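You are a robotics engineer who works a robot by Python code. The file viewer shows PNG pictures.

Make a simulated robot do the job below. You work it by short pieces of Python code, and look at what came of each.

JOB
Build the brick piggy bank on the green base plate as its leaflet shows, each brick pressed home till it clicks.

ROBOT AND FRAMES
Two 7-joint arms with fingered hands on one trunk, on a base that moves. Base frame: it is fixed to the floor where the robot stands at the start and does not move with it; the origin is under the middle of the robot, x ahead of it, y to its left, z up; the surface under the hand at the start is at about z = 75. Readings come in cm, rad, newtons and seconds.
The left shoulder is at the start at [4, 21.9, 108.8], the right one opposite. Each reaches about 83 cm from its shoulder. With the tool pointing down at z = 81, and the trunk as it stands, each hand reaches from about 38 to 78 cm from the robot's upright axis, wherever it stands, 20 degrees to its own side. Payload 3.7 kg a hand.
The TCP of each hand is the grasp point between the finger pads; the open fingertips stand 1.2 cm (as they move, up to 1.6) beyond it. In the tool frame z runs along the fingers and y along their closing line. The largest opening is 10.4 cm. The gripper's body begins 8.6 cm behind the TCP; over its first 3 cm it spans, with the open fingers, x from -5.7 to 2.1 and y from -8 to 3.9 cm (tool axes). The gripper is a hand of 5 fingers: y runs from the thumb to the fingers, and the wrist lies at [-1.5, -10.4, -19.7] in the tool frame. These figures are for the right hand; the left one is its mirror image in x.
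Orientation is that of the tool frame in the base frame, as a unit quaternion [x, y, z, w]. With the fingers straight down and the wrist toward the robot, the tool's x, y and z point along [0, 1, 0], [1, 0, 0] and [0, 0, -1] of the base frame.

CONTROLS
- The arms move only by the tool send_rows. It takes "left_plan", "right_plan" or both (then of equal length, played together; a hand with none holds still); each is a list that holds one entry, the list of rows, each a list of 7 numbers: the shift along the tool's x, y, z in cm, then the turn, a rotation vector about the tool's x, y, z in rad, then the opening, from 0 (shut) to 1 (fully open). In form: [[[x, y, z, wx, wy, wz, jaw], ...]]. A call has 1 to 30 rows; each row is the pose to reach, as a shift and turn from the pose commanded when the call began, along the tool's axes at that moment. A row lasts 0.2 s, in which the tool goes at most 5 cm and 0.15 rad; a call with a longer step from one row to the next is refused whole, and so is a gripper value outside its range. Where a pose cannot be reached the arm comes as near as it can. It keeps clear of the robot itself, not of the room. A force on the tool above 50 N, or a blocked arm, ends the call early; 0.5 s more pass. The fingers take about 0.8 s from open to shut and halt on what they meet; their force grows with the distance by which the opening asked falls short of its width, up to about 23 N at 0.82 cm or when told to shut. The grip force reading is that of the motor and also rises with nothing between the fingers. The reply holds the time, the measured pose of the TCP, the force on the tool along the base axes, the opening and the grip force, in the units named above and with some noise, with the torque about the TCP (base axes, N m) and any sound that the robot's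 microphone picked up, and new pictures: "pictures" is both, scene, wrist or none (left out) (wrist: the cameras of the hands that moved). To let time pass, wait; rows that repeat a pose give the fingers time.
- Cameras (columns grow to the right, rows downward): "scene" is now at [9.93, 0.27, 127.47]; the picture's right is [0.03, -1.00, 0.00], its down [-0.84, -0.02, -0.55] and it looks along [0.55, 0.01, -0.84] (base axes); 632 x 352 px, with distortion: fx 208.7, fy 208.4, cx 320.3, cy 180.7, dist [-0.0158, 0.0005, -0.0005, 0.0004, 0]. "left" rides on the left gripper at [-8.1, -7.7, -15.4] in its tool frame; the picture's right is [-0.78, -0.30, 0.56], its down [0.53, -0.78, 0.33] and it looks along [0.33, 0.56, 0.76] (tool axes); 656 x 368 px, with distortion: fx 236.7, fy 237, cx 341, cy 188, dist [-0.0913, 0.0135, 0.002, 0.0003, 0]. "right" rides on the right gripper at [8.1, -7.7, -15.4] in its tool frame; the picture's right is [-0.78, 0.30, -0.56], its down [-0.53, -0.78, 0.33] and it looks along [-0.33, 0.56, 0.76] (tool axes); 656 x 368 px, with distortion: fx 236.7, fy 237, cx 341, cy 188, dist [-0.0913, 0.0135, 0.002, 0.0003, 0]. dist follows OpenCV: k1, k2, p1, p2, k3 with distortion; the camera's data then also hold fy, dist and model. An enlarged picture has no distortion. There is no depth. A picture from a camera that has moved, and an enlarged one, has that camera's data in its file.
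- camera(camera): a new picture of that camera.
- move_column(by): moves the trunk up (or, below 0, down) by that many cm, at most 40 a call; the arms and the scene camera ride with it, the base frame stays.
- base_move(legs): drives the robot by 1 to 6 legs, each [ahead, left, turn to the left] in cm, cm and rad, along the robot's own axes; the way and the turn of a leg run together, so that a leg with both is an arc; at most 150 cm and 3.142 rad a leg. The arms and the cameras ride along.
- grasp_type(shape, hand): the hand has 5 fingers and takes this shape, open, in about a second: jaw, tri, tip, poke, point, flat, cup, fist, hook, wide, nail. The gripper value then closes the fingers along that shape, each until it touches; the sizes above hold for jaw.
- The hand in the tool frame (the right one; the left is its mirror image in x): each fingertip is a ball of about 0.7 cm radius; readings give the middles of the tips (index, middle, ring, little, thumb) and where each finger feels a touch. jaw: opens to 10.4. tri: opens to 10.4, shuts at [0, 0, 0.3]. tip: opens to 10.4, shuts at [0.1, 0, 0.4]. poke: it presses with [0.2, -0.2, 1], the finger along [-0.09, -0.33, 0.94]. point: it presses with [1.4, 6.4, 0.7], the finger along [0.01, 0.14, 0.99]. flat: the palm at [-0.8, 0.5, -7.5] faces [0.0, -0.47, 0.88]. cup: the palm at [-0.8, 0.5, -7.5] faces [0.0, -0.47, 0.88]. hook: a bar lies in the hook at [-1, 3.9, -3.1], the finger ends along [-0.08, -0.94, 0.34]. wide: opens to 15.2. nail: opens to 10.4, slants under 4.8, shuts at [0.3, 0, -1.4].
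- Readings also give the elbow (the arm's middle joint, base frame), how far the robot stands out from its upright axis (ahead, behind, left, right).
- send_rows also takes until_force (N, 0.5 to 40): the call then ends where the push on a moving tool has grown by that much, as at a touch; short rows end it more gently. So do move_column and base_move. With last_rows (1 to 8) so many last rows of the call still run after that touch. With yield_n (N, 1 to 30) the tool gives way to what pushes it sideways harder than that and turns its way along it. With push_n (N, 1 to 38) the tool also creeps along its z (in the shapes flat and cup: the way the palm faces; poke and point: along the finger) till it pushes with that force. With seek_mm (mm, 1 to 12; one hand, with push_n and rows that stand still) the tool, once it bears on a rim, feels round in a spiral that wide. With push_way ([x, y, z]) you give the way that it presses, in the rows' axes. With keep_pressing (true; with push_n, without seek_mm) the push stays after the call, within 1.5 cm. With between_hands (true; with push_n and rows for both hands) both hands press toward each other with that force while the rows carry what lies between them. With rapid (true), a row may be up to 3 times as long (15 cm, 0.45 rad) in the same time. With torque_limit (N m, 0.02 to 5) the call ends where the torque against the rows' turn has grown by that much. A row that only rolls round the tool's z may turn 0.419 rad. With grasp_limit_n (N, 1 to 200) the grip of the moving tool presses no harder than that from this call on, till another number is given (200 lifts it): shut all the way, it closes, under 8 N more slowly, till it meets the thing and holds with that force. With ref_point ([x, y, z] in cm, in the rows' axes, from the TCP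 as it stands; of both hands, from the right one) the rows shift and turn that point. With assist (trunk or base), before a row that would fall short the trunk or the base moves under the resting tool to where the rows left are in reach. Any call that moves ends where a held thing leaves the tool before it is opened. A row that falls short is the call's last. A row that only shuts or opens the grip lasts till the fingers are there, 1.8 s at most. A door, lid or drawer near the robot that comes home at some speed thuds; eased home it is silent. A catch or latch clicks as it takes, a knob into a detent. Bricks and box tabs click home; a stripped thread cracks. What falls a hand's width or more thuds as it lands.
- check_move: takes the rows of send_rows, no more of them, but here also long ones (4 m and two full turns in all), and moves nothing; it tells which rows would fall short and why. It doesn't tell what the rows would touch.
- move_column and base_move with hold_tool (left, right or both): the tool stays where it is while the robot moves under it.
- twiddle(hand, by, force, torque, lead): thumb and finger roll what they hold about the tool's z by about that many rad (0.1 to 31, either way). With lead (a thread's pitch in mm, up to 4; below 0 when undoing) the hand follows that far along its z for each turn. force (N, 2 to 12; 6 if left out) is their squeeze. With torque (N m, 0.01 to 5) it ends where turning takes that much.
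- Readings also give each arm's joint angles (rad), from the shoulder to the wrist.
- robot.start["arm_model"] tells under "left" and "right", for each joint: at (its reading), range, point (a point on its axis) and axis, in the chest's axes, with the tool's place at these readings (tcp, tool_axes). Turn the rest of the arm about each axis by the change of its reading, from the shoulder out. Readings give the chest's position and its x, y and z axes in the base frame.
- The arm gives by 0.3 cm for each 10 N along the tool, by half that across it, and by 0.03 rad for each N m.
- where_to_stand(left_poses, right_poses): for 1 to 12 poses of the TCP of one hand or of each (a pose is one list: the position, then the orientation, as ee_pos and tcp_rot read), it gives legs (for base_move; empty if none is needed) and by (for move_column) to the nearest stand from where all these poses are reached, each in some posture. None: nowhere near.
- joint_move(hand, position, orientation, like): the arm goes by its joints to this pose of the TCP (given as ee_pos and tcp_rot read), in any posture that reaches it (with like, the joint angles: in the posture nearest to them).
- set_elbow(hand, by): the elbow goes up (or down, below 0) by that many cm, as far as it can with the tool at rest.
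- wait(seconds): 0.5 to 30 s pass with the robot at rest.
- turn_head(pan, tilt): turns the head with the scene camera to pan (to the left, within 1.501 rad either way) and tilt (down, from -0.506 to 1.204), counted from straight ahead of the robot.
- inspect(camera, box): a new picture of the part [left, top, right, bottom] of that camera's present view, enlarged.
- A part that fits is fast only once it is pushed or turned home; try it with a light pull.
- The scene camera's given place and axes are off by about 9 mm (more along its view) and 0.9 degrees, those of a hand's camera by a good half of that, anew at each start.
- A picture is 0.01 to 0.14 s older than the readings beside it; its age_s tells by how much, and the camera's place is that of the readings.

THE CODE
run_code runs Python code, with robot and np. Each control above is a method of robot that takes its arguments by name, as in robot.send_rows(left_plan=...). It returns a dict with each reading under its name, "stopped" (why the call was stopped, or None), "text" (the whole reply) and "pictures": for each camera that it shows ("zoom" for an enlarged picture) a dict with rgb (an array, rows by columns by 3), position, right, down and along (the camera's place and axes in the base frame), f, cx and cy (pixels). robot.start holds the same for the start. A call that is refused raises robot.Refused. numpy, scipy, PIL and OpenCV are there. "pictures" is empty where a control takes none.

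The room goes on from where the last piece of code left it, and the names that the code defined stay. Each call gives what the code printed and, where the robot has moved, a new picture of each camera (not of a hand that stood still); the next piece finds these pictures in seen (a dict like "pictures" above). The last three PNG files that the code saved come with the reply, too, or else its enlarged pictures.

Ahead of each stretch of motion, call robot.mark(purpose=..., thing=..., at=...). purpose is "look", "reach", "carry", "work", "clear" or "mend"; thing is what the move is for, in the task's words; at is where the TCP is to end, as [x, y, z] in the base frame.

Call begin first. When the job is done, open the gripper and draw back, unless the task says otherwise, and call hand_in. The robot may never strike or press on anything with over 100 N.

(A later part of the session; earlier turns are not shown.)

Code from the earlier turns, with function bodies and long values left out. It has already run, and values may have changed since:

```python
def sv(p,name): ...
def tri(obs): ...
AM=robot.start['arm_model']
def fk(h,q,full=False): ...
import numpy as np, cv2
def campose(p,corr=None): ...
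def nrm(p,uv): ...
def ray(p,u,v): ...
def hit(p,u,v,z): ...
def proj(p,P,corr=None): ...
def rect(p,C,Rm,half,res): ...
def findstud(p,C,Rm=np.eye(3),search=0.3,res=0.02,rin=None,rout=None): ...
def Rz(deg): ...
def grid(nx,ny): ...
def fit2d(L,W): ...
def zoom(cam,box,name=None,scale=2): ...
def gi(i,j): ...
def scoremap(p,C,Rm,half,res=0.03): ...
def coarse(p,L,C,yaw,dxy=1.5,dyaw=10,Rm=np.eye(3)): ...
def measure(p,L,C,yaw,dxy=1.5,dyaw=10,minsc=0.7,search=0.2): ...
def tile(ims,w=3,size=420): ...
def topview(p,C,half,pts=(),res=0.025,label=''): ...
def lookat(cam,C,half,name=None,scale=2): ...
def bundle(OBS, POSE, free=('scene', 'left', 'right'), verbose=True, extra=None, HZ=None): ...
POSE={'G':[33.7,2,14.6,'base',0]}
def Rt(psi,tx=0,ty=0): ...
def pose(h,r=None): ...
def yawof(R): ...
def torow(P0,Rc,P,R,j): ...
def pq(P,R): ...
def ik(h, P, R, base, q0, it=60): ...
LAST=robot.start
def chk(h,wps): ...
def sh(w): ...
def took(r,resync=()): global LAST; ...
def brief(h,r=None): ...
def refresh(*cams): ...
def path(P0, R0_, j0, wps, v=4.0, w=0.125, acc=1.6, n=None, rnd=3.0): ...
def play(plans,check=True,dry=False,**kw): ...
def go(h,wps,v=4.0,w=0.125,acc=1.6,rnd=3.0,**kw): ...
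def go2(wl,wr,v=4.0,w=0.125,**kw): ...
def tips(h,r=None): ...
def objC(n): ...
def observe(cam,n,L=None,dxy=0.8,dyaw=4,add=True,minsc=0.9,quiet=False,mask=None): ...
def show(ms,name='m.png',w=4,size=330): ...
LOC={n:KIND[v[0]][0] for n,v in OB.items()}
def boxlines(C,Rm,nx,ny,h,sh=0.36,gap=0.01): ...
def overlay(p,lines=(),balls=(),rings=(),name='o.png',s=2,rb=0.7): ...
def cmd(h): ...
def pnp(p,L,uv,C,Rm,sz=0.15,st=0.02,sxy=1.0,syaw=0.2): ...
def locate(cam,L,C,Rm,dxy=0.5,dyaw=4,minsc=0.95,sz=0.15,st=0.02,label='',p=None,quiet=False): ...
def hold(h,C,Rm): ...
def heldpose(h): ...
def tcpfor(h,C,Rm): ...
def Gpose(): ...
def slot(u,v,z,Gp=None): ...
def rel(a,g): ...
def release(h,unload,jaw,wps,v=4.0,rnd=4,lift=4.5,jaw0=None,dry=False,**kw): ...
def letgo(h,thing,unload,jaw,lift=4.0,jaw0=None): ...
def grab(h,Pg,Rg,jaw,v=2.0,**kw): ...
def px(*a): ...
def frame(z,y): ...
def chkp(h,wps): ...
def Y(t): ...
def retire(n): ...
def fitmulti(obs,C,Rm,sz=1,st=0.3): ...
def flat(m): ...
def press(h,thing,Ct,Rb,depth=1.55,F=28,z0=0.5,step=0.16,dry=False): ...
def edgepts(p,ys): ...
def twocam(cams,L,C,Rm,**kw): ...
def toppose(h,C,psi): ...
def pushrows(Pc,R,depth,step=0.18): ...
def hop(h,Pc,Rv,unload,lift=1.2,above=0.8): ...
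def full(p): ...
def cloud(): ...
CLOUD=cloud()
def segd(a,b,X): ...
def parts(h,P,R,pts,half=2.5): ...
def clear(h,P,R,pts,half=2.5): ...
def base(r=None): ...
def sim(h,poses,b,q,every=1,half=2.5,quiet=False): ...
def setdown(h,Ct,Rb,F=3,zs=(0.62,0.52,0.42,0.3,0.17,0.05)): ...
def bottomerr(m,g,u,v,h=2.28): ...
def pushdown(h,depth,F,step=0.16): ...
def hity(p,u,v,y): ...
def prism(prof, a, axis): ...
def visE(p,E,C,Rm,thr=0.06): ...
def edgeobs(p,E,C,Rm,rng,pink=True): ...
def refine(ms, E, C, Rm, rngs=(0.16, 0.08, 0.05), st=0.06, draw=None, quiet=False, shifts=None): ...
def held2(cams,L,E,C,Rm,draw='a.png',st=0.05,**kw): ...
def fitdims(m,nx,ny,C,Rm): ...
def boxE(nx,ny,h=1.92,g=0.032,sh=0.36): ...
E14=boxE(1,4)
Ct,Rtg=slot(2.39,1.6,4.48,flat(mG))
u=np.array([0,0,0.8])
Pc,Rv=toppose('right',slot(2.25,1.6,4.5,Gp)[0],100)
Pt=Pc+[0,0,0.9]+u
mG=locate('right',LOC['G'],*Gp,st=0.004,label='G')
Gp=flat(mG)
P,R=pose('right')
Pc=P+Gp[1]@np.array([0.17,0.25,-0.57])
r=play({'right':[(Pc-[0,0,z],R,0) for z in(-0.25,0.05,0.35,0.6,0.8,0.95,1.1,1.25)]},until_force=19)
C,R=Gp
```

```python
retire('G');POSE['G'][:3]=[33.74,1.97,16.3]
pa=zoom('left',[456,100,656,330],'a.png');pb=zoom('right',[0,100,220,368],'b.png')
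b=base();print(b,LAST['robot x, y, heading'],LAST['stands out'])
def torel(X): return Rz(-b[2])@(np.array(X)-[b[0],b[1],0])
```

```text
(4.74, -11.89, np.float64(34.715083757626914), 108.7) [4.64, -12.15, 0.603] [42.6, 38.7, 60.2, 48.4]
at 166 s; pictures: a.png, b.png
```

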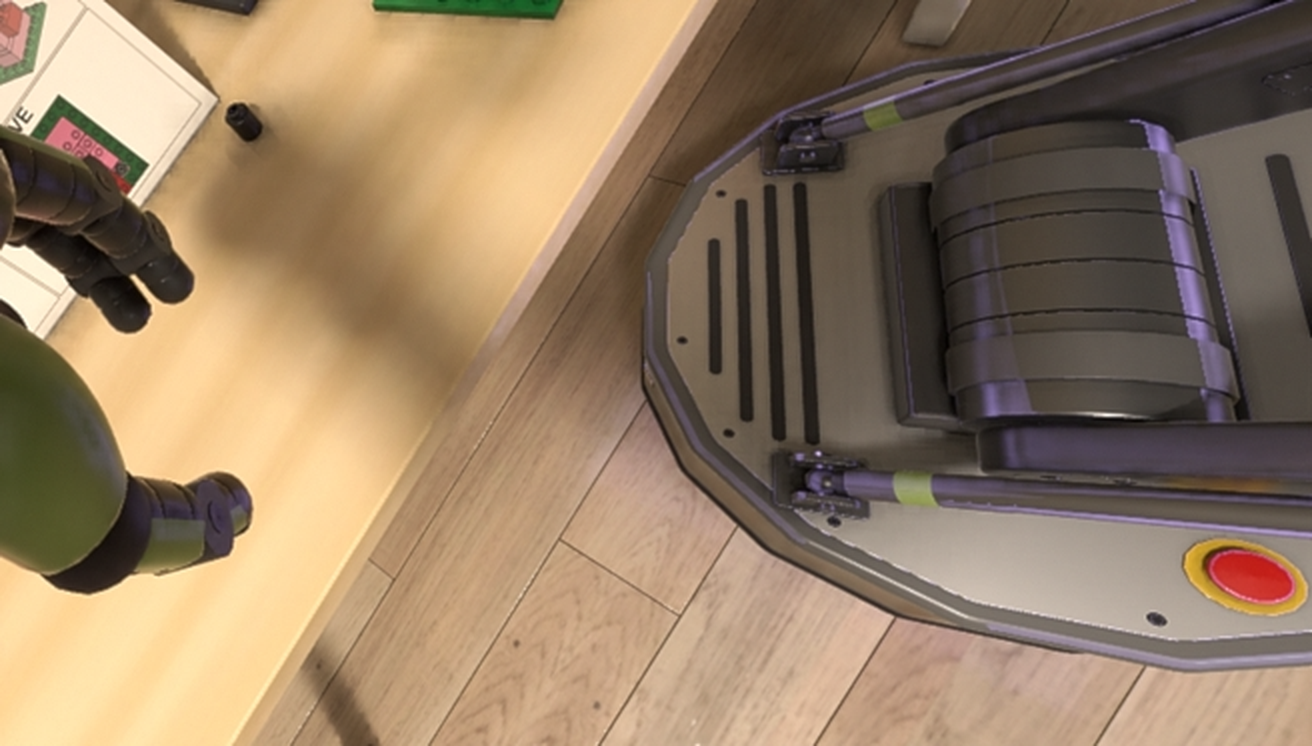

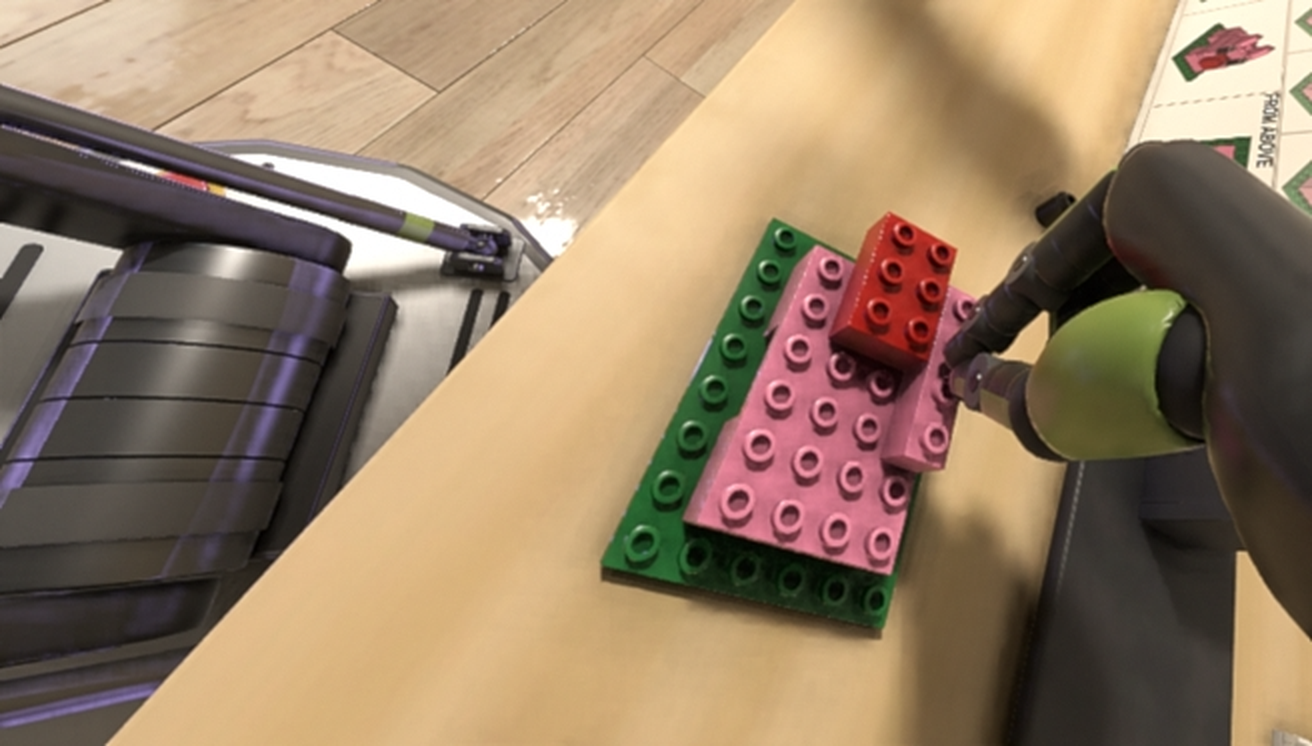

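```python
F,e=tri([(pa,*px(820,484)),(pb,*px(487,238))]);print('strut foot',torel(F),e)
def hitrel(p,uv,y):
    o,d=ray(p,*px(*uv));o=torel(o);d=Rz(-b[2])@d;return o+d*(y-o[1])/d[1]
yy=torel(F)[1]
print('strut',hitrel(pb,(0,100),yy),hitrel(pb,(418,227),yy),hitrel(pa,(1311,10),-yy),'link',hitrel(pb,(0,135),10),hitrel(pb,(330,225),10))
print('base front',[torel(hit(pa,*px(*q),torel(F)[2]-2)).round(1) for q in((645,340),(690,470),(790,560),(1170,668))])
print('table leg',hit(pa,*px(925,40),0),torel(hit(pa,*px(925,40),0)))
def swivel(h,P,R,bb,q0,n=25,step=0.12):
    q,e,pts=ik(h,P,R,bb,q0,150);out=[]
    if e>2e-3: return out
    out.append((q,pts));rg=np.array(AM[h]['range'])
    for sgn in(1,-1):
        qq=q.copy();prev=None
        for _ in range(n):
            p,r,pp,ax=fk(h,qq,True);J=np.r_[np.cross(ax,p-pp).T/20,ax.T];v=np.linalg.svd(J)[2][-1]
            v=v*(np.sign(v@prev) if prev is not None else sgn);prev=v
            q2,e,pts2=ik(h,P,R,bb,qq+v*step,20)
            if e>2e-3 or np.linalg.norm(q2-qq)<step*.3: break
            qq=q2;out.append((qq,pts2))
    return out
c=objC('b2');q0=np.array([1.7,0.5,-1.9,1.2,-2.0,0.8,-2.2]);res=[]
for hd in(10,25,40,55):
  for by in(-5,5,15,25):
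    for dx in(-6,0):
      for z in(116,123):
        bb=(23.7-0.171*by+dx,by,hd,z)
        for lean in(0,8):
            Rb=Rt(82.3,0,lean);Pb=np.r_[c[:2],76.7];best=None
            for q,pts in swivel('right',Pb,Rb,bb,q0,12,0.25):
                cl=clear('right',Pb,Rb,pts,4)
                if best is None or cl>best[0]: best=(cl,q.round(2),pts[3].round(0))
            if best: res.append((best[0],np.round(bb,1),lean,best[1],best[2]))
res.sort(key=lambda a:-a[0][0])
for a in res[:14]: print(a)
```

```text
strut foot [13.37 16.82 28.91] [array([-0.7, -0.1]), array([-0.5, -0.1])]
strut [-8.8  16.82 41.29] [ 8.45 16.82 29.27] [ -9.84 -16.82  37.65] link [-1.56 10.   52.52] [ 8.12 10.   45.92]
base front [array([25.2,  4.7, 26.9]), array([21.7, 16.9, 26.9]), array([15. , 23.2, 26.9]), array([-3.6, 25.5, 26.9])]
table leg [ 27.21 -49.82   0.  ] [ -3.13 -43.98   0.  ]
((np.float64(1.1), 'palm', 'wall'), array([ 19.4,  25. ,  40. , 116. ]), 8, array([ 1.45,  0.6 , -2.07,  1.47, -1.58,  0.34, -2.96]), array([ 68.,  15., 112.]))
((np.float64(1.1), 'palm', 'wall'), array([ 22.8,   5. ,  55. , 116. ]), 8, array([ 1.35,  0.39, -1.91,  1.03, -1.54,  0.45, -2.9 ]), array([ 68.,  13., 109.]))
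((np.float64(1.1), 'palm', 'wall'), array([ 21.1,  15. ,  55. , 116. ]), 8, array([ 1.45,  0.7 , -2.06,  1.45, -1.84,  0.35, -2.59]), array([ 71.,  15., 112.]))
((np.float64(1.1), 'palm', 'wall'), array([ 21.1,  15. ,  55. , 123. ]), 8, array([ 1.38,  0.56, -2.24,  1.26, -1.82,  0.14, -2.54]), array([ 69.,  19., 116.]))
((np.float64(1.1), 'palm', 'wall'), array([ 19.4,  25. ,  55. , 116. ]), 8, array([ 1.5 ,  0.98, -2.16,  1.71, -2.02,  0.3 , -2.53]), array([ 71.,  16., 114.]))
((np.float64(1.1), 'palm', 'wall'), array([ 19.4,  25. ,  55. , 123. ]), 8, array([ 1.33,  0.88, -2.17,  1.54, -2.26,  0.16, -2.31]), array([ 71.,  19., 117.]))
((np.float64(0.6), 'cam', 'gusset'), array([ 21.1,  15. ,  40. , 116. ]), 0, array([ 1.44,  0.29, -2.05,  1.22, -1.83,  0.43, -2.69]), array([ 66.,  15., 111.]))
((np.float64(0.6), 'cam', 'gusset'), array([ 21.1,  15. ,  40. , 123. ]), 0, array([ 1.34,  0.17, -2.19,  1.01, -1.7 ,  0.26, -2.77]), array([ 64.,  17., 115.]))
((np.float64(0.6), 'cam', 'gusset'), array([ 19.4,  25. ,  40. , 116. ]), 0, array([ 1.47,  0.59, -2.09,  1.56, -2.08,  0.4 , -2.53]), array([ 68.,  16., 112.]))
((np.float64(0.6), 'cam', 'gusset'), array([ 19.4,  25. ,  40. , 123. ]), 0, array([ 1.34,  0.5 , -2.15,  1.38, -2.22,  0.27, -2.42]), array([ 66.,  18., 116.]))
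((np.float64(0.6), 'cam', 'gusset'), array([ 22.8,   5. ,  55. , 116. ]), 0, array([ 1.41,  0.36, -2.01,  1.11, -1.86,  0.46, -2.57]), array([ 68.,  14., 111.]))
((np.float64(0.6), 'cam', 'gusset'), array([ 22.8,   5. ,  55. , 123. ]), 0, array([ 1.28,  0.25, -2.09,  0.88, -1.74,  0.32, -2.69]), array([ 65.,  16., 113.]))
((np.float64(0.6), 'cam', 'gusset'), array([ 15.1,  15. ,  55. , 116. ]), 0, array([ 1.46,  0.69, -2.08,  1.34, -1.81,  0.37, -2.72]), array([ 65.,  15., 112.]))
((np.float64(0.6), 'cam', 'gusset'), array([ 15.1,  15. ,  55. , 123. ]), 0, array([ 1.38,  0.55, -2.26,  1.14, -1.72,  0.16, -2.72]), array([ 63.,  19., 117.]))
at 166 s; pictures: none, as the robot has not moved
```

```python
WALL=1.4
def clearall(h,P,R,pts,half=2.5):
    out={}
    for k,(a,b_,r) in parts(h,P,R,pts,half).items():
        out[k]=float(round(min([segd(a,b_,X)-r for X in CLOUD.values()]+[min((75.7+WALL-0.173*(q[1]-35)-q[0])*0.985 for q in(a,b_))-r]),1))
    return out
Rb=Rt(82.3,0,5);Pb=np.r_[c[:2],76.7]
for bb in[(15,22,34.7,116),(17,20,34.7,116),(17,20,34.7,112),(17,20,34.7,120),(16,26,34.7,116),(16,18,45,116),(16,22,45,116)]:
    S=sorted(swivel('right',Pb,Rb,bb,q0,14,0.25),key=lambda a:a[1][3][2]);print(bb)
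    for q,pts in S[::max(1,len(S)//7)]:
        cl=clearall('right',Pb,Rb,pts,4);print('   ',q.round(1),pts[3].round(0),cl['upper'],cl['fore'])
print(cl)
```

```text
(15, 22, 34.7, 116)
(17, 20, 34.7, 116)
(17, 20, 34.7, 112)
(17, 20, 34.7, 120)
(16, 26, 34.7, 116)
(16, 18, 45, 116)
(16, 22, 45, 116)
(np.float64(1.1), 'palm', 'wall')
at 166 s; pictures: none, as the robot has not moved
```

```python
def seeds(h,P,R,bb,q0,N=12):
    rng=np.random.default_rng(0);out=[]
    for i in range(N):
        q,e,pts=ik(h,P,R,bb,q0+(rng.normal(size=7)*0.35 if i else 0),150)
        if e<2e-3: return q
    return None
q0=np.array([1.45,0.4,-2.0,1.3,-1.9,0.45,-2.6])
print(Pb,ik('right',Pb,Rb,(15,22,34.7,116),q0,200)[:2])
for bb in[(15,22,34.7,116),(17,20,34.7,116),(17,20,34.7,112),(17,20,34.7,120),(16,26,34.7,116),(16,18,45,116),(16,22,45,116)]:
    q1=seeds('right',Pb,Rb,bb,q0);print(bb)
    if q1 is None: continue
    S=sorted(swivel('right',Pb,Rb,bb,q1,14,0.25),key=lambda a:a[1][3][2])
    for q,pts in S[::max(1,len(S)//7)]:
        cl=clearall('right',Pb,Rb,pts,4);print('   ',q.round(1),pts[3].round(0),cl['upper'],cl['fore'])
print(cl)
```

```text
[66.15 50.68 76.7 ] (array([ 1.43,  0.46, -1.98,  1.2 , -1.66,  0.43, -2.98]), np.float64(0.3234323707278945))
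(15, 22, 34.7, 116)
(17, 20, 34.7, 116)
(17, 20, 34.7, 112)
(17, 20, 34.7, 120)
(16, 26, 34.7, 116)
(16, 18, 45, 116)
(16, 22, 45, 116)
(np.float64(1.1), 'palm', 'wall')
at 166 s; pictures: none, as the robot has not moved
```

```python
q0=np.array([1.45,0.4,-2.0,1.3,1.4,-0.45,0.0])
for bb in[(15,22,34.7,116),(17,20,34.7,116),(17,20,34.7,112),(17,20,34.7,120),(16,26,34.7,116),(16,18,45,116)]:
    q1=seeds('right',Pb,Rb,bb,q0);print(bb)
    if q1 is None: continue
    S=sorted(swivel('right',Pb,Rb,bb,q1,16,0.25),key=lambda a:a[1][3][2])
    for q,pts in S[::max(1,len(S)//8)]:
        cl=clearall('right',Pb,Rb,pts,4);print('   ',q.round(1),pts[3].round(0),cl['upper'],cl['fore'])
print(cl)
```

```text
(15, 22, 34.7, 116)
    [ 0.7 -0.  -0.2  1.1  0.5 -1.3 -0.6] [47. 19. 92.] -2.3 -4.9
    [ 0.7  0.1 -0.3  1.1  0.7 -1.2 -0.6] [49. 18. 93.] -3.4 -4.9
    [ 0.7  0.1 -0.5  1.1  0.8 -1.2 -0.5] [51. 16. 94.] -3.0 -4.6
    [ 0.7 -0.4  0.4  1.1  0.  -1.4 -1. ] [42. 27. 95.] 3.3 -5.0
    [ 0.8  0.3 -0.8  1.1  1.  -1.  -0.3] [55. 14. 97.] -0.7 -2.5
    [ 1.   0.4 -1.2  1.1  1.3 -0.8 -0.2] [ 57.  13. 100.] 0.5 -1.6
    [ 1.2  0.4 -1.5  1.1  1.5 -0.7 -0.2] [ 59.  13. 105.] 1.4 -0.5
    [ 1.3  0.4 -1.9  1.1  1.8 -0.5 -0.2] [ 60.  14. 109.] 3.3 1.7
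    [ 1.5  0.3 -2.1  1.1  2.1 -0.4 -0.4] [ 60.  16. 112.] 5.3 2.9
    [ 1.6  0.3 -2.3  1.1  2.5 -0.3 -0.6] [ 60.  18. 114.] 6.9 2.9
    [ 1.6  0.2 -2.5  1.1  2.8 -0.3 -0.8] [ 60.  19. 115.] 7.9 2.9
(17, 20, 34.7, 116)
    [ 0.7 -0.1 -0.2  1.1  0.5 -1.3 -0.6] [48. 19. 92.] -3.2 -5.1
    [ 0.7  0.  -0.4  1.1  0.6 -1.2 -0.5] [50. 17. 93.] -3.6 -5.1
    [ 0.7  0.1 -0.5  1.1  0.7 -1.2 -0.4] [52. 15. 94.] -2.3 -3.6
    [ 0.8  0.2 -0.7  1.1  0.9 -1.1 -0.3] [54. 14. 95.] -0.9 -2.2
    [ 0.9  0.3 -1.   1.1  1.1 -0.9 -0.2] [58. 12. 98.] 1.1 -0.7
    [ 1.1  0.3 -1.4  1.1  1.3 -0.8 -0.1] [ 60.  12. 102.] 1.8 0.0
    [ 1.3  0.3 -1.7  1.1  1.6 -0.6 -0.1] [ 62.  13. 107.] 3.3 1.7
    [ 1.4  0.3 -2.   1.1  1.9 -0.4 -0.2] [ 62.  15. 111.] 5.1 2.9
    [ 1.5  0.2 -2.3  1.1  2.3 -0.3 -0.3] [ 62.  17. 113.] 6.7 2.9
    [ 1.6  0.2 -2.4  1.1  2.6 -0.2 -0.6] [ 61.  18. 115.] 7.8 2.9
(17, 20, 34.7, 112)
    [ 0.7 -0.2 -0.1  1.2  0.4 -1.4 -0.6] [47. 20. 89.] -4.0 -4.9
    [ 0.7 -0.3  0.1  1.2  0.2 -1.5 -0.7] [45. 23. 89.] -2.4 -5.0
    [ 0.7 -0.4  0.2  1.2  0.1 -1.5 -0.8] [44. 25. 90.] -0.6 -5.3
    [ 0.8  0.2 -0.7  1.2  0.9 -1.2 -0.3] [55. 14. 92.] 0.1 -0.1
    [ 1.   0.3 -1.   1.2  1.1 -1.  -0.1] [59. 12. 96.] 2.1 1.2
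    [ 1.2  0.4 -1.4  1.2  1.3 -0.8 -0.1] [ 61.  12. 100.] 2.5 1.3
    [ 1.4  0.4 -1.7  1.2  1.6 -0.6 -0. ] [ 63.  12. 105.] 3.2 2.0
    [ 1.5  0.3 -2.1  1.2  1.9 -0.4 -0.1] [ 63.  14. 109.] 4.5 2.9
    [ 1.6  0.3 -2.3  1.2  2.2 -0.3 -0.2] [ 62.  16. 113.] 5.9 2.9
    [ 1.7  0.2 -2.4  1.2  2.6 -0.3 -0.5] [ 61.  18. 114.] 6.9 2.9
(17, 20, 34.7, 120)
    [ 0.6 -0.1 -0.1  1.   0.5 -1.2 -0.7] [47. 19. 96.] -0.6 -5.1
    [ 0.6 -0.2  0.   1.   0.3 -1.2 -0.8] [46. 21. 96.] 0.8 -5.2
    [ 0.7  0.  -0.5  1.   0.7 -1.1 -0.5] [51. 16. 97.] -2.0 -4.8
    [ 0.7  0.1 -0.7  1.   0.8 -1.  -0.4] [53. 15. 98.] -1.5 -4.5
    [ 0.9  0.2 -1.   1.   1.1 -0.9 -0.3] [ 56.  13. 101.] -0.2 -2.8
    [ 1.   0.3 -1.4  1.   1.3 -0.7 -0.2] [ 59.  13. 104.] 0.9 -1.2
    [ 1.2  0.3 -1.7  1.   1.6 -0.5 -0.2] [ 60.  14. 108.] 3.1 1.4
    [ 1.3  0.3 -2.   1.   1.9 -0.4 -0.3] [ 61.  16. 111.] 5.3 2.9
    [ 1.4  0.2 -2.2  1.   2.3 -0.3 -0.5] [ 61.  18. 114.] 7.0 2.9
    [ 1.5  0.2 -2.4  1.   2.7 -0.2 -0.7] [ 60.  19. 115.] 8.2 2.9
(16, 26, 34.7, 116)
    [ 0.5 -0.  -0.1  1.3  0.5 -1.4 -0.7] [46. 21. 90.] -2.6 -5.1
    [ 0.6  0.1 -0.2  1.3  0.6 -1.3 -0.6] [48. 19. 90.] -4.0 -5.2
    [ 0.6  0.2 -0.4  1.3  0.7 -1.3 -0.5] [50. 17. 91.] -4.2 -4.8
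    [ 0.6  0.3 -0.5  1.3  0.9 -1.2 -0.4] [52. 15. 92.] -2.4 -3.1
    [ 0.7  0.4 -0.7  1.3  1.  -1.1 -0.3] [54. 14. 94.] -0.8 -1.8
    [ 0.9  0.5 -1.1  1.3  1.2 -0.9 -0.2] [58. 12. 98.] 0.9 -0.4
    [ 1.1  0.5 -1.4  1.3  1.3 -0.7 -0.1] [ 60.  12. 103.] 1.6 0.3
    [ 1.3  0.5 -1.8  1.3  1.6 -0.5 -0.1] [ 62.  13. 108.] 3.5 2.3
    [ 1.5  0.5 -2.1  1.3  1.8 -0.4 -0.1] [ 63.  16. 112.] 5.8 2.9
    [ 1.6  0.4 -2.3  1.3  2.2 -0.2 -0.3] [ 62.  18. 115.] 7.6 2.9
    [ 1.6  0.4 -2.4  1.3  2.5 -0.2 -0.6] [ 62.  19. 116.] 8.7 2.9
    [ 1.7  0.3 -2.5  1.3  2.8 -0.2 -0.8] [ 62.  20. 117.] 9.3 2.9
(16, 18, 45, 116)
    [ 0.6  0.  -0.   1.2  0.5 -1.3 -0.6] [48. 19. 91.] -3.7 -5.0
    [ 0.6  0.1 -0.2  1.2  0.6 -1.3 -0.5] [50. 17. 91.] -4.1 -4.8
    [ 0.6  0.2 -0.3  1.2  0.7 -1.2 -0.4] [52. 15. 92.] -2.3 -2.8
    [ 0.7  0.3 -0.5  1.2  0.8 -1.1 -0.3] [55. 14. 93.] -0.5 -1.3
    [ 0.7  0.4 -0.7  1.2  0.9 -1.1 -0.2] [57. 13. 95.] 0.8 -0.1
    [ 0.9  0.5 -1.   1.2  1.1 -0.9 -0.1] [60. 12. 99.] 2.2 1.0
    [ 1.1  0.6 -1.4  1.2  1.3 -0.7 -0. ] [ 63.  12. 103.] 3.0 1.9
    [ 1.3  0.6 -1.7  1.2  1.5 -0.5  0. ] [ 64.  13. 108.] 4.6 2.9
    [ 1.5  0.5 -2.1  1.2  1.8 -0.4  0. ] [ 64.  15. 112.] 6.4 2.9
    [ 1.6  0.4 -2.3  1.2  2.1 -0.2 -0.2] [ 64.  17. 115.] 7.9 2.9
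    [ 1.6  0.4 -2.5  1.2  2.5 -0.2 -0.4] [ 63.  19. 116.] 8.8 2.9
    [ 1.7  0.3 -2.5  1.2  2.8 -0.1 -0.7] [ 62.  20. 117.] 9.3 2.9
{'upper': 9.3, 'fore': 2.9, 'wrist': 2.6, 'palm': 1.8, 'cam': 2.2, 'fing': 4.4, 'thumb': 6.7}
at 166 s; pictures: none, as the robot has not moved
```

```python
b=base();b1_=(b[0],b[1],b[2],b[3]+6);bC=(17,18,45,b[3]+6)
qa=np.array(LAST['right_joint angles']);print(qa)
CLOUD['model']=np.array([slot(u,v,z)[0] for u in(-3,0,3) for v in(-4,0,4,6) for z in(2,4.5)])
def jsim(h,qa,qb,bb,n=10):
    for t in np.linspace(0,1,n+1):
        q=qa+(qb-qa)*t;P,R,pts,ax=fk(h,q,True);Rb_=Rz(bb[2]);o=np.array([bb[0],bb[1],bb[3]]);P=Rb_@P+o;R=Rb_@R;pts=pts@Rb_.T+o
        print(P.round(1),round(yawof(R)),R[:,2].round(2),'elb',pts[3].round(0),clear(h,P,R,pts,1))
PE=np.array([66,0,91]);RE=Rt(70)
qb,e,pts=ik('right',PE,RE,b1_,np.array([1.6,0.6,-1.9,1.6,1.3,-0.8,0.3]),200);print(qb,e)
jsim('right',qa,qb,b1_)
q=qb.copy()
for t in np.linspace(0,1,6)[1:]:
    bb=tuple(np.array(b1_)*(1-t)+np.array(bC)*t);q,e,pts=ik('right',PE,RE,bb,q);print(q,round(e,3),pts[3].round(0),clear('right',PE,RE,pts))
Rb=Rt(82.3,0,5);Pb=np.r_[c[:2],76.7]
wps=[([70.5,14,84],Rt(80,0,3),.7),([69,28,81],Rt(86,0,4),.72),([67,43,80.5],Rt(85,0,5),.75),(Pb+[0,0,3.3],Rb,.75)]
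q,w,e=sim('right',path(PE,RE,0,wps,v=3.5),bC,q,1,half=4)
```

```text
[ 1.79  0.7  -2.11  2.26 -2.11  0.59 -2.47]
[ 1.65  0.94 -1.81  1.52  1.66 -0.75 -0.06] 1.491994786753614e-06
[35.4  4.2 87.8] 100 [-0.  0. -1.] elb [ 52. -29. 119.] (np.float64(6.4), 'fing', 'model')
[32.3  5.8 90.3] 79 [-0.49  0.02 -0.87] elb [ 52. -30. 119.] (np.float64(8.6), 'fing', 'model')
[32.   9.5 95. ] 61 [-0.81  0.24 -0.54] elb [ 52. -31. 119.] (np.float64(13.1), 'fing', 'model')
[ 35.7  13.8 100.3] 50 [-0.82  0.56 -0.13] elb [ 52. -31. 118.] (np.float64(11.9), 'palm', 'leaflet')
[ 43.2  16.9 104.5] 53 [-0.5   0.84  0.22] elb [ 52. -32. 118.] (np.float64(8.2), 'fing', 'leaflet')
[ 52.7  17.4 106.1] 97 [0.02 0.93 0.36] elb [ 52. -33. 117.] (np.float64(3.8), 'fing', 'leaflet')
[ 61.9  15.1 104.8] 127 [0.54 0.8  0.24] elb [ 52. -33. 117.] (np.float64(4.5), 'fing', 'leaflet')
[ 68.4  10.7 101. ] 125 [ 0.85  0.52 -0.1 ] elb [ 51. -34. 117.] (np.float64(8.4), 'palm', 'leaflet')
[71.   5.8 96.3] 111 [ 0.83  0.2  -0.52] elb [ 51. -35. 116.] (np.float64(9.9), 'thumb', 'wall')
[69.7  1.9 92.5] 91 [ 0.5   0.01 -0.87] elb [ 51. -36. 116.] (np.float64(11.2), 'palm', 'wall')
[66. -0. 91.] 70 [ 0. -0. -1.] elb [ 51. -36. 116.] (np.float64(11.4), 'palm', 'wall')
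[ 1.69  1.2  -1.85  1.76  1.61 -0.75 -0.04] 0.0 [ 51. -36. 116.] (np.float64(11.2), 'palm', 'wall')
[ 1.72  1.47 -1.86  1.94  1.6  -0.79 -0.11] 0.0 [ 50. -36. 115.] (np.float64(11.2), 'palm', 'wall')
[ 1.74  1.75 -1.86  2.06  1.64 -0.85 -0.25] 0.0 [ 47. -34. 114.] (np.float64(11.2), 'palm', 'wall')
[ 1.75  2.04 -1.82  2.13  1.72 -0.94 -0.46] 0.0 [ 43. -31. 112.] (np.float64(11.2), 'palm', 'wall')
[ 1.75  2.3  -1.77  2.14  1.83 -1.05 -0.69] 0.0 [ 39. -26. 111.] (np.float64(11.2), 'palm', 'wall')
0 [66.3  0.9 90.6] 71 [ 1.75  2.27 -1.8   2.14  1.81 -1.03 -0.68] 0.0 elb [ 40. -26. 111.] (np.float64(10.5), 'palm', 'wall')
1 [67.1  3.5 89.3] 72 [ 1.76  2.18 -1.86  2.12  1.79 -0.97 -0.64] 0.0 elb [ 43. -25. 111.] (np.float64(9.2), 'palm', 'wall')
2 [68.1  6.5 87.8] 75 [ 1.77  2.07 -1.94  2.09  1.76 -0.9  -0.61] 0.0 elb [ 46. -24. 111.] (np.float64(7.7), 'palm', 'wall')
3 [69.   9.5 86.3] 77 [ 1.79  1.94 -2.03  2.04  1.76 -0.83 -0.58] 0.0 elb [ 50. -23. 112.] (np.float64(6.2), 'palm', 'wall')
4 [70.  12.5 84.8] 79 [ 1.8   1.81 -2.11  1.98  1.78 -0.75 -0.58] 0.0 elb [ 53. -21. 112.] (np.float64(4.7), 'palm', 'wall')
5 [70.3 15.7 83.7] 81 [ 1.79  1.68 -2.16  1.95  1.79 -0.66 -0.55] 0.0 elb [ 56. -18. 113.] (np.float64(3.9), 'palm', 'wall')
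6 [70.  19.1 82.9] 82 [ 1.78  1.56 -2.2   1.93  1.78 -0.59 -0.47] 0.0 elb [ 59. -16. 114.] (np.float64(3.6), 'palm', 'wall')
7 [69.6 22.5 82.2] 84 [ 1.75  1.44 -2.22  1.9   1.77 -0.52 -0.41] 0.0 elb [ 61. -13. 115.] (np.float64(3.4), 'palm', 'wall')
8 [69.2 25.9 81.5] 85 [ 1.73  1.31 -2.23  1.86  1.77 -0.46 -0.35] 0.0 elb [ 63.  -9. 115.] (np.float64(2.7), 'cam', 'leaflet')
9 [68.8 29.3 81. ] 86 [ 1.71  1.19 -2.23  1.81  1.76 -0.42 -0.27] 0.0 elb [ 65.  -6. 115.] (np.float64(2.7), 'cam', 'leaflet')
10 [68.4 32.8 80.8] 86 [ 1.7   1.08 -2.23  1.77  1.72 -0.39 -0.16] 0.0 elb [ 66.  -3. 116.] (np.float64(2.6), 'cam', 'leaflet')
11 [67.9 36.3 80.7] 85 [ 1.69  0.97 -2.23  1.72  1.7  -0.37 -0.06] 0.0 elb [ 67.   1. 116.] (np.float64(2.5), 'cam', 'leaflet')
12 [67.4 39.7 80.6] 85 [ 1.67  0.86 -2.21  1.65  1.7  -0.36  0.  ] 0.0 elb [ 67.   4. 116.] (np.float64(2.4), 'cam', 'leaflet')
13 [67.  43.2 80.5] 85 [ 1.65  0.76 -2.19  1.57  1.71 -0.36  0.05] 0.0 elb [ 67.   8. 116.] (np.float64(2.2), 'cam', 'leaflet')
14 [66.6 46.7 80.3] 84 [ 1.63  0.65 -2.18  1.48  1.71 -0.36  0.11] 0.0 elb [ 66.  11. 115.] (np.float64(2.0), 'cam', 'leaflet')
15 [66.3 49.7 80.1] 83 [ 1.61  0.56 -2.17  1.39  1.73 -0.36  0.14] 0.0 elb [ 66.  14. 115.] (np.float64(1.9), 'cam', 'leaflet')
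16 [66.2 50.7 80. ] 82 [ 1.6   0.53 -2.16  1.35  1.74 -0.37  0.15] 0.0 elb [ 66.  15. 115.] (np.float64(1.8), 'palm', 'wall')
at 166 s; pictures: none, as the robot has not moved
```

```python
def carry(P,R,ba,bb):
    Rr=Rz(bb[2]-ba[2]);return Rr@(np.array(P)-[ba[0],ba[1],ba[3]])+[bb[0],bb[1],bb[3]],Rr@R
PE=np.array([69,11,89.]);RE=Rt(76);P0,R0e=carry(PE,RE,bC,b1_);print(P0,yawof(R0e))
qb,e,pts=ik('right',P0,R0e,b1_,np.array([1.78,1.9,-2.0,2.0,1.76,-0.8,-0.55]),200);print(qb,e,pts[3])
jsim('right',qa,qb,b1_)
for t in np.linspace(0,1,6):
    bb=tuple(np.array(b1_)*(1-t)+np.array(bC)*t);Px,Rx=carry(P0,R0e,b1_,bb);q,e,pts=ik('right',Px,Rx,bb,qb)
    Pl,Rl=carry(*pose('left'),b,bb);ql,e,ptl=ik('left',Pl,Rl,bb,np.array(LAST['left_joint angles']))
    print(Px.round(0),pts[3].round(0),clear('right',Px,Rx,pts),Pl.round(0),ptl[3].round(0),clear('left',Pl,Rl,ptl))
```

```text
[ 54.65 -28.06  89.  ] 65.71508375762693
[ 1.77  1.93 -1.93  2.11  1.69 -0.86 -0.45] 8.022085802214346e-05 [ 30.23 -57.89 112.18]
[35.4  4.2 87.8] 100 [-0.  0. -1.] elb [ 52. -29. 119.] (np.float64(6.4), 'fing', 'model')
[32.8  3.8 91. ] 78 [-0.49  0.05 -0.87] elb [ 51. -33. 119.] (np.float64(9.4), 'fing', 'model')
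[33.3  5.5 96.5] 59 [-0.79  0.31 -0.52] elb [ 51. -37. 118.] (np.float64(14.5), 'fing', 'model')
[ 38.2   7.1 102.5] 46 [-0.75  0.65 -0.08] elb [ 49. -41. 117.] (np.float64(15.5), 'fing', 'leaflet')
[ 46.8   6.6 106.8] 46 [-0.37  0.89  0.28] elb [ 48. -44. 117.] (np.float64(14.6), 'fing', 'leaflet')
[ 56.7   2.4 108. ] 74 [0.19 0.89 0.42] elb [ 46. -47. 116.] (np.float64(16.1), 'fing', 'leaflet')
[ 64.7  -4.9 105.7] 106 [0.7  0.65 0.29] elb [ 43. -50. 115.] (np.float64(15.8), 'cam', 'film')
[ 68.6 -13.6 100.6] 109 [ 0.96  0.29 -0.06] elb [ 40. -53. 114.] (np.float64(9.6), 'thumb', 'film')
[ 67.3 -21.4  94.8] 99 [ 0.86 -0.02 -0.5 ] elb [ 37. -55. 114.] (np.float64(6.9), 'fing', 'film')
[ 62.  -26.4  90.3] 84 [ 0.49 -0.13 -0.86] elb [ 34. -57. 113.] (np.float64(9.9), 'fing', 'film')
[ 54.7 -28.1  89. ] 66 [ 0. -0. -1.] elb [ 30. -58. 112.] (np.float64(15.3), 'palm', 'film')
[ 55. -28.  89.] [ 30. -58. 112.] (np.float64(14.7), 'fing', 'film') [21. 29. 96.] [-18.  37. 113.] (np.float64(24.7), 'fing', 'leaflet')
[ 58. -20.  89.] [ 34. -51. 112.] (np.float64(10.5), 'fing', 'mic') [22. 35. 96.] [-17.  42. 113.] (np.float64(23.4), 'fing', 'leaflet')
[ 61. -12.  89.] [ 38. -44. 112.] (np.float64(9.7), 'thumb', 'mic') [23. 42. 96.] [-16.  47. 113.] (np.float64(22.2), 'fing', 'leaflet')
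[63. -5. 89.] [ 42. -37. 112.] (np.float64(11.4), 'thumb', 'mic') [24. 48. 96.] [-15.  52. 113.] (np.float64(20.9), 'fing', 'leaflet')
[66.  3. 89.] [ 46. -30. 112.] (np.float64(10.4), 'palm', 'wall') [24. 54. 96.] [-15.  57. 113.] (np.float64(19.7), 'fing', 'leaflet')
[69. 11. 89.] [ 50. -23. 112.] (np.float64(6.4), 'palm', 'wall') [25. 61. 96.] [-14.  62. 113.] (np.float64(18.6), 'fing', 'leaflet')
at 166 s; pictures: none, as the robot has not moved
```

```python
P,R=pose('right');robot.mark(purpose='clear',thing='first pink 1x4 brick',at=[float(v) for v in P+[0,0,6]])
r=took(robot.move_column(by=6));brief('right');print(base())
P0=np.array([52,-26,91.]);R0e=Rt(66);qb,e,pts=ik('right',P0,R0e,base(),qb,200);print(qb,e)
robot.mark(purpose='reach',thing='second pink 1x4 brick, behind the leaflet',at=[66.15,50.7,76.7])
r=took(robot.joint_move(hand='right',position=[float(v) for v in P0],orientation=pq(P0,R0e)[3:],like=[float(v) for v in qb]));brief('right');print(r['right_joint angles'],r['right_elbow'])
refresh('scene','right')
```

```text
t 167.6 right [35.61  4.12 87.59] yaw 100.3 z-axis [ 0. -0. -1.] F [0.3, -0.6, 0.1] T [-0.01, 0.02, 0.0] w 0.0 grip 17.7 stop None {}
(4.79, -11.73, np.float64(34.70240111572673), 114.79)
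[ 1.77  1.95 -1.87  2.24  1.63 -0.9  -0.31] 5.683896866570669e-05
t 173.4 right [ 51.98 -25.97  91.13] yaw 66.1 z-axis [ 0.01  0.   -1.  ] F [-0.4, 0.3, 0.0] T [-0.01, 0.0, -0.03] w 0.0 grip 18.3 stop None {}
[1.702, 1.944, -1.831, 2.246, 1.628, -0.864, -0.307] [29.91, -58.1, 113.39]
at 173 s; pictures: scene, right, left
```

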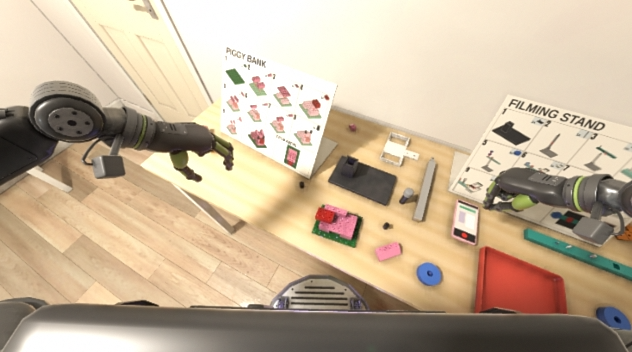

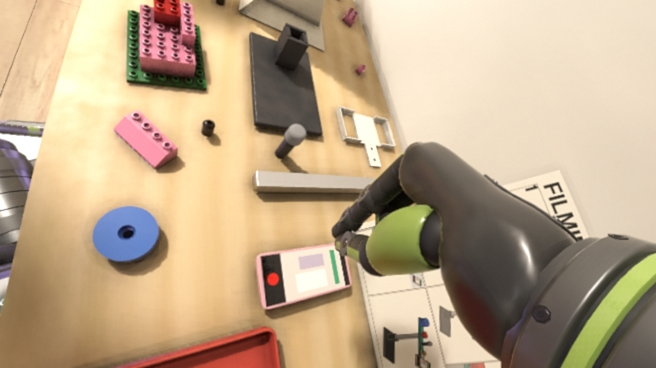

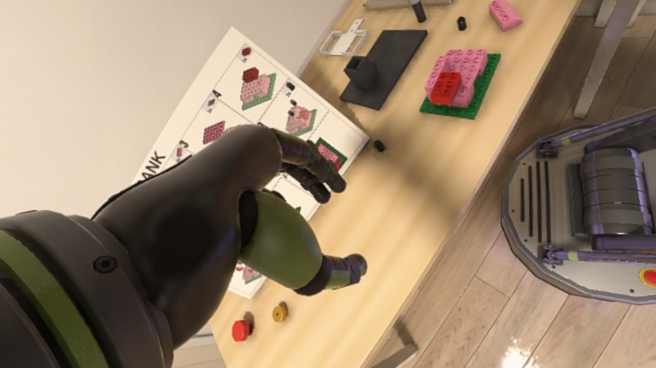

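```python
def leg(x,y,hd):
    b=base();th=np.radians(hd-b[2]);d=Rz(-b[2])[:2,:2]@np.array([x-b[0],y-b[1]])
    s,c_=(np.sin(th)/th,(1-np.cos(th))/th) if abs(th)>1e-4 else (1,0)
    a=np.linalg.solve([[s,-c_],[c_,s]],d);return [float(a[0]),float(a[1]),float(th)]
l=leg(17,18,45);print(l)
r=took(robot.base_move(legs=[l]));print(r['stopped'],base());brief('right');print(r['right_elbow'])
refresh('scene','right','left')
ms=[observe('right',n,add=False) for n in('b2','C','e1')]+[observe('scene','e1',add=False)];show(ms)
pz=zoom('right',[150,0,450,170],'a.png')
```

```text
[28.78160205076186, 15.196898513491591, 0.1796447962241477]
None (17.35, 18.69, np.float64(44.991897075501186), 115.02)
t 175.4 right [66.28 13.2  91.02] yaw 76.2 z-axis [-0.   -0.01 -1.  ] F [0.9, 0.8, 0.0] T [-0.05, 0.04, 0.02] w 0.0 grip 18.2 stop None {}
[49.74, -22.43, 113.31]
right b2 4 at [66.32 50.3 ] d [ 0.17 -0.38] yaw -7.8 (-0.1) scale 0.995 err 0.009 sc 1.39
right C 8 at [69.4  39.79] d [ 0.12 -0.34] yaw 71.1 (-0.0) scale 0.995 err 0.010 sc 1.42
right e1 1 at [70.66 18.53] d [ 0.13 -0.26] yaw 0.0 (0.0) scale 1.000 err 0.000 sc 1.43
scene e1 not found
at 175 s; pictures: scene, right, left, m.png, a.png
```

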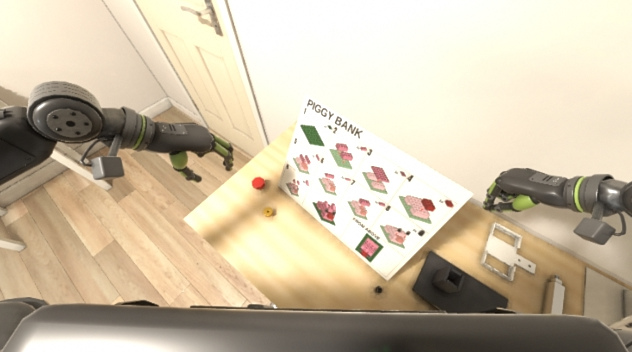

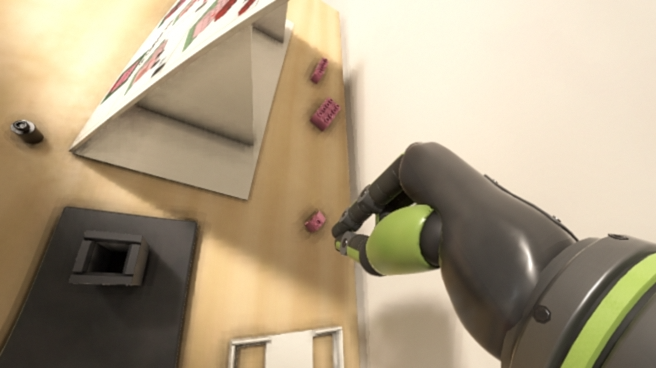

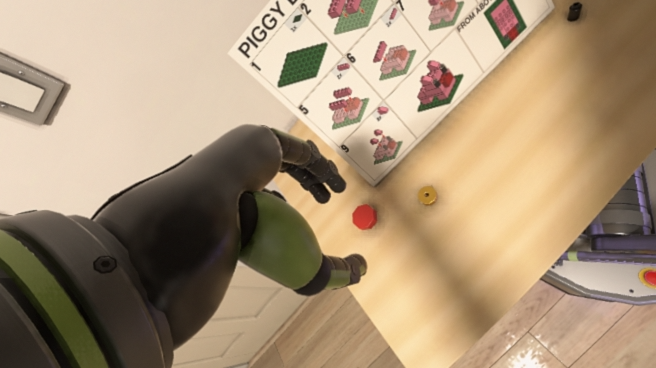

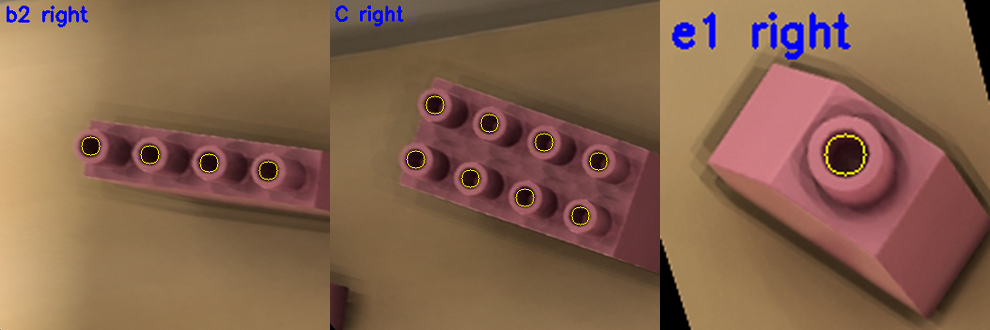

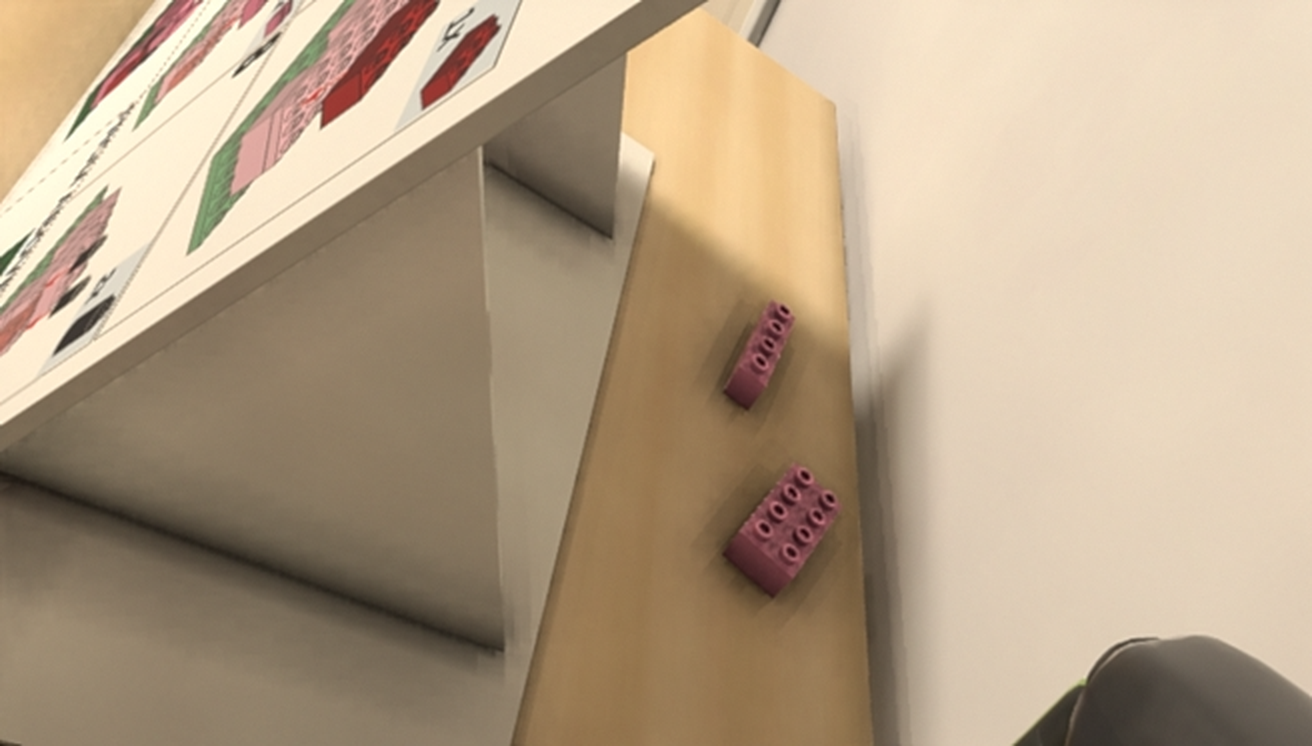

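```python
CLOUD['gusset']=np.array([[59-(y-27.5)*.06-b*6-a*(1-b),y,75.4+b*20.5] for y in(27.5,52.7) for b in np.linspace(0,1,21) for a in(0,4,8)])
c=objC('b2');Rb=Rt(82.3,0,3);Pb=np.r_[c[:2],76.8]
w1=[([70.3,16,85],Rt(81,0,2),.4),([69.6,28,81],Rt(86,0,4),.72)];w2=[([67.5,41,80.7],Rt(85,0,4),.75),(Pb+[0,0,3.0],Rb,.76)]
q=np.array(LAST['right_joint angles'])
print(sim('right',path(*pose('right'),0,w1+w2,v=3.5),base(),q,half=4,quiet=True)[1:])
r=go('right',w1,v=3.2,rnd=4);print(r['right_elbow'],r['right_joint angles'])
q=np.array(r['right_joint angles']);q,e,pts=ik('right',*pose('right'),base(),q);print(clearall('right',*pose('right'),pts,4))
print(sim('right',path(*pose('right'),0,w2,v=3.5),base(),q,2,half=4)[1:])
refresh('scene','right');zoom('scene',[380,110,632,260],'a.png')
```

```text
((np.float64(1.6), 'cam', 'leaflet', 13), np.float64(0.0))
t 178.2 right [69.56 27.76 81.25] yaw 85.9 z-axis [-0.07  0.01 -1.  ] F [0.5, -0.1, 0.3] T [0.0, 0.02, 0.03] w 7.5 grip 0.0 stop None {"right joints allow a turn about the tool's z of": [0.0, -2.793]}
[64.46, -7.85, 114.12] [1.583, 1.279, -2.068, 1.826, 1.752, -0.48, -0.346]
{'upper': 13.9, 'fore': 3.1, 'wrist': 3.0, 'palm': 2.5, 'cam': 3.2, 'fing': 5.4, 'thumb': 8.3}
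1 [69.1 30.7 81.1] 86 [ 1.59  1.19 -2.08  1.8   1.68 -0.46 -0.22] 0.0 elb [ 65.  -5. 114.] (np.float64(2.5), 'palm', 'wall')
3 [68.  37.5 80.8] 85 [ 1.59  0.97 -2.09  1.71  1.58 -0.43  0.01] 0.0 elb [ 67.   1. 114.] (np.float64(2.4), 'palm', 'wall')
5 [67.  44.4 80.4] 84 [ 1.57  0.76 -2.07  1.56  1.51 -0.42  0.19] 0.0 elb [ 67.   8. 114.] (np.float64(2.0), 'cam', 'leaflet')
7 [66.3 49.9 79.9] 83 [ 1.54  0.59 -2.05  1.41  1.5  -0.43  0.28] 0.0 elb [ 66.  13. 113.] (np.float64(1.6), 'cam', 'leaflet')
8 [66.2 50.7 79.8] 82 [ 1.53  0.56 -2.05  1.39  1.5  -0.43  0.29] 0.0 elb [ 66.  14. 113.] (np.float64(1.6), 'cam', 'leaflet')
((np.float64(1.6), 'cam', 'leaflet', 7), np.float64(0.0))
at 178 s; pictures: scene, right, a.png
```

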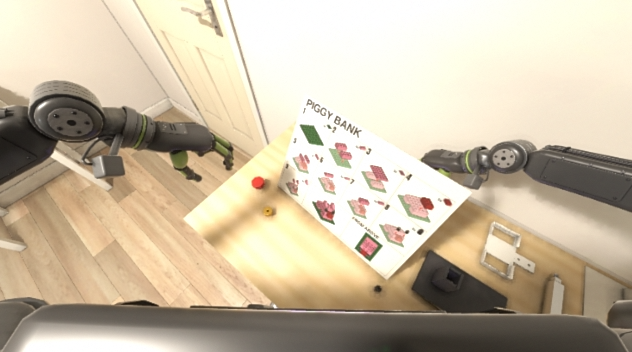

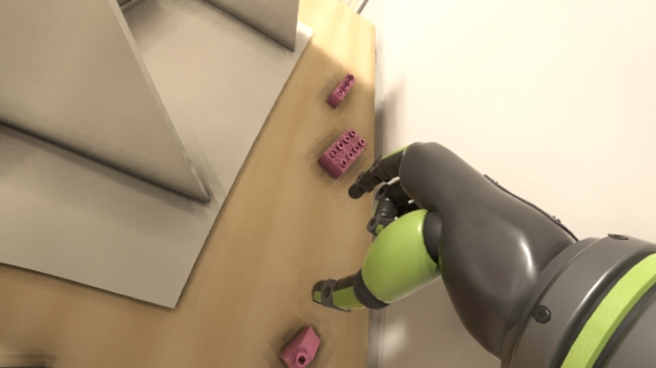

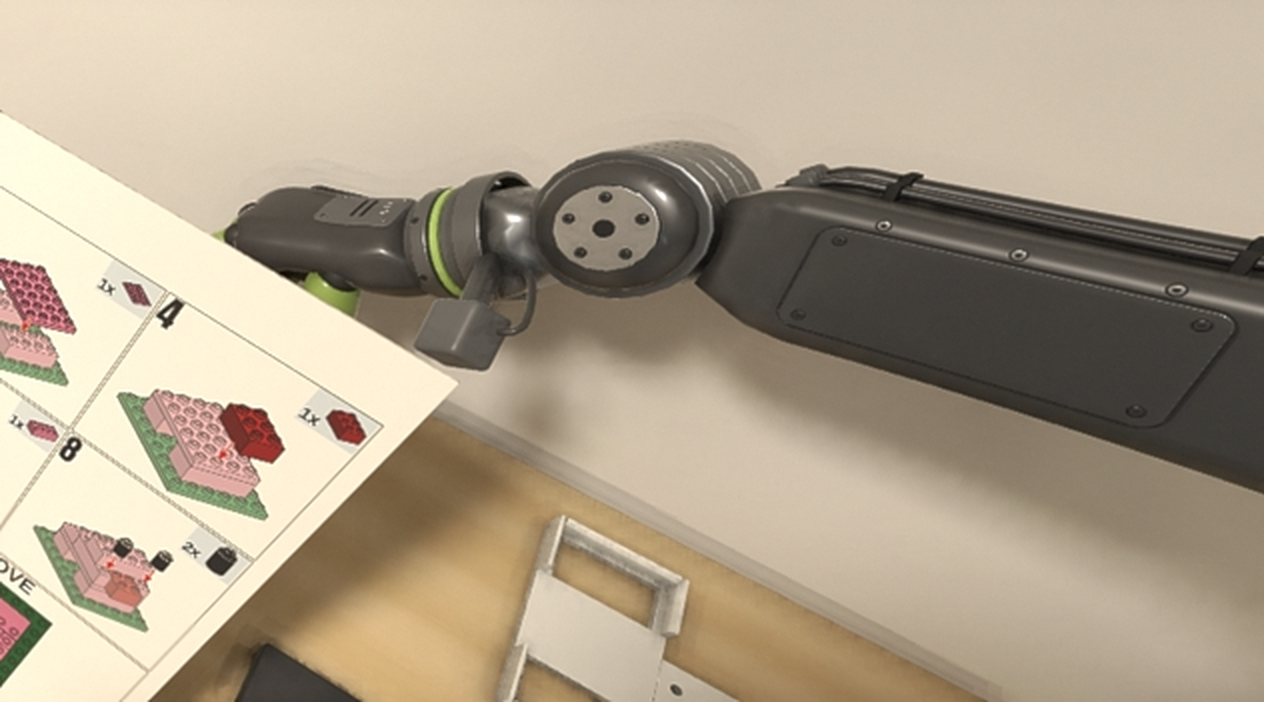

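```python
Rb=Rt(82.3,0,3);w2=[([67.8,41,80.2],Rt(85,0,4),.75),(Pb+[0,0,2.7],Rb,.76)]
r=go('right',w2,v=3.0,rnd=4);print(r['right_elbow'],r['right_joint angles'],r['right_fingertips'])
refresh('right')
mb=locate('right',LOC['b2'],c,Rz(-7.7),label='b2',st=0.003,sz=0.08,dxy=0.7);mb=refine([mb],E14,mb['C'],mb['R'],draw='a.png')
P,R=pose('right');print('brick in tool',R.T@(mb['C']-P))
```

```text
t 180.6 right [65.96 50.74 79.19] yaw 82.7 z-axis [-0.06  0.01 -1.  ] F [0.4, -1.1, 0.6] T [0.0, 0.02, 0.02] w 7.9 grip 0.0 stop None {"right joints allow a turn about the tool's z of": [0.0, 0.0]}
[66.12, 14.39, 113.01] [1.532, 0.565, -2.063, 1.391, 1.504, -0.415, 0.279] [[0.02, 4.64, 0.43], [-0.86, -0.37, -4.78], [-2.49, -0.67, -5.54], [-3.76, -0.81, -6.22], [-0.04, -4.6, 0.32]]
b2 right 4 C [66.31 50.79 77.4 ] yaw -7.59 up [-0.0001, -0.0006] err 0.002 sd [0.02 0.02 0.04] [0.17 0.17 0.16]
  edges [133] median res 0.56 moved [-0.02 -0.02  0.05] [-0.2  0.3 -0.1]
brick in tool [-0.42  0.07  1.72]
at 181 s; pictures: scene, right, a.png
```

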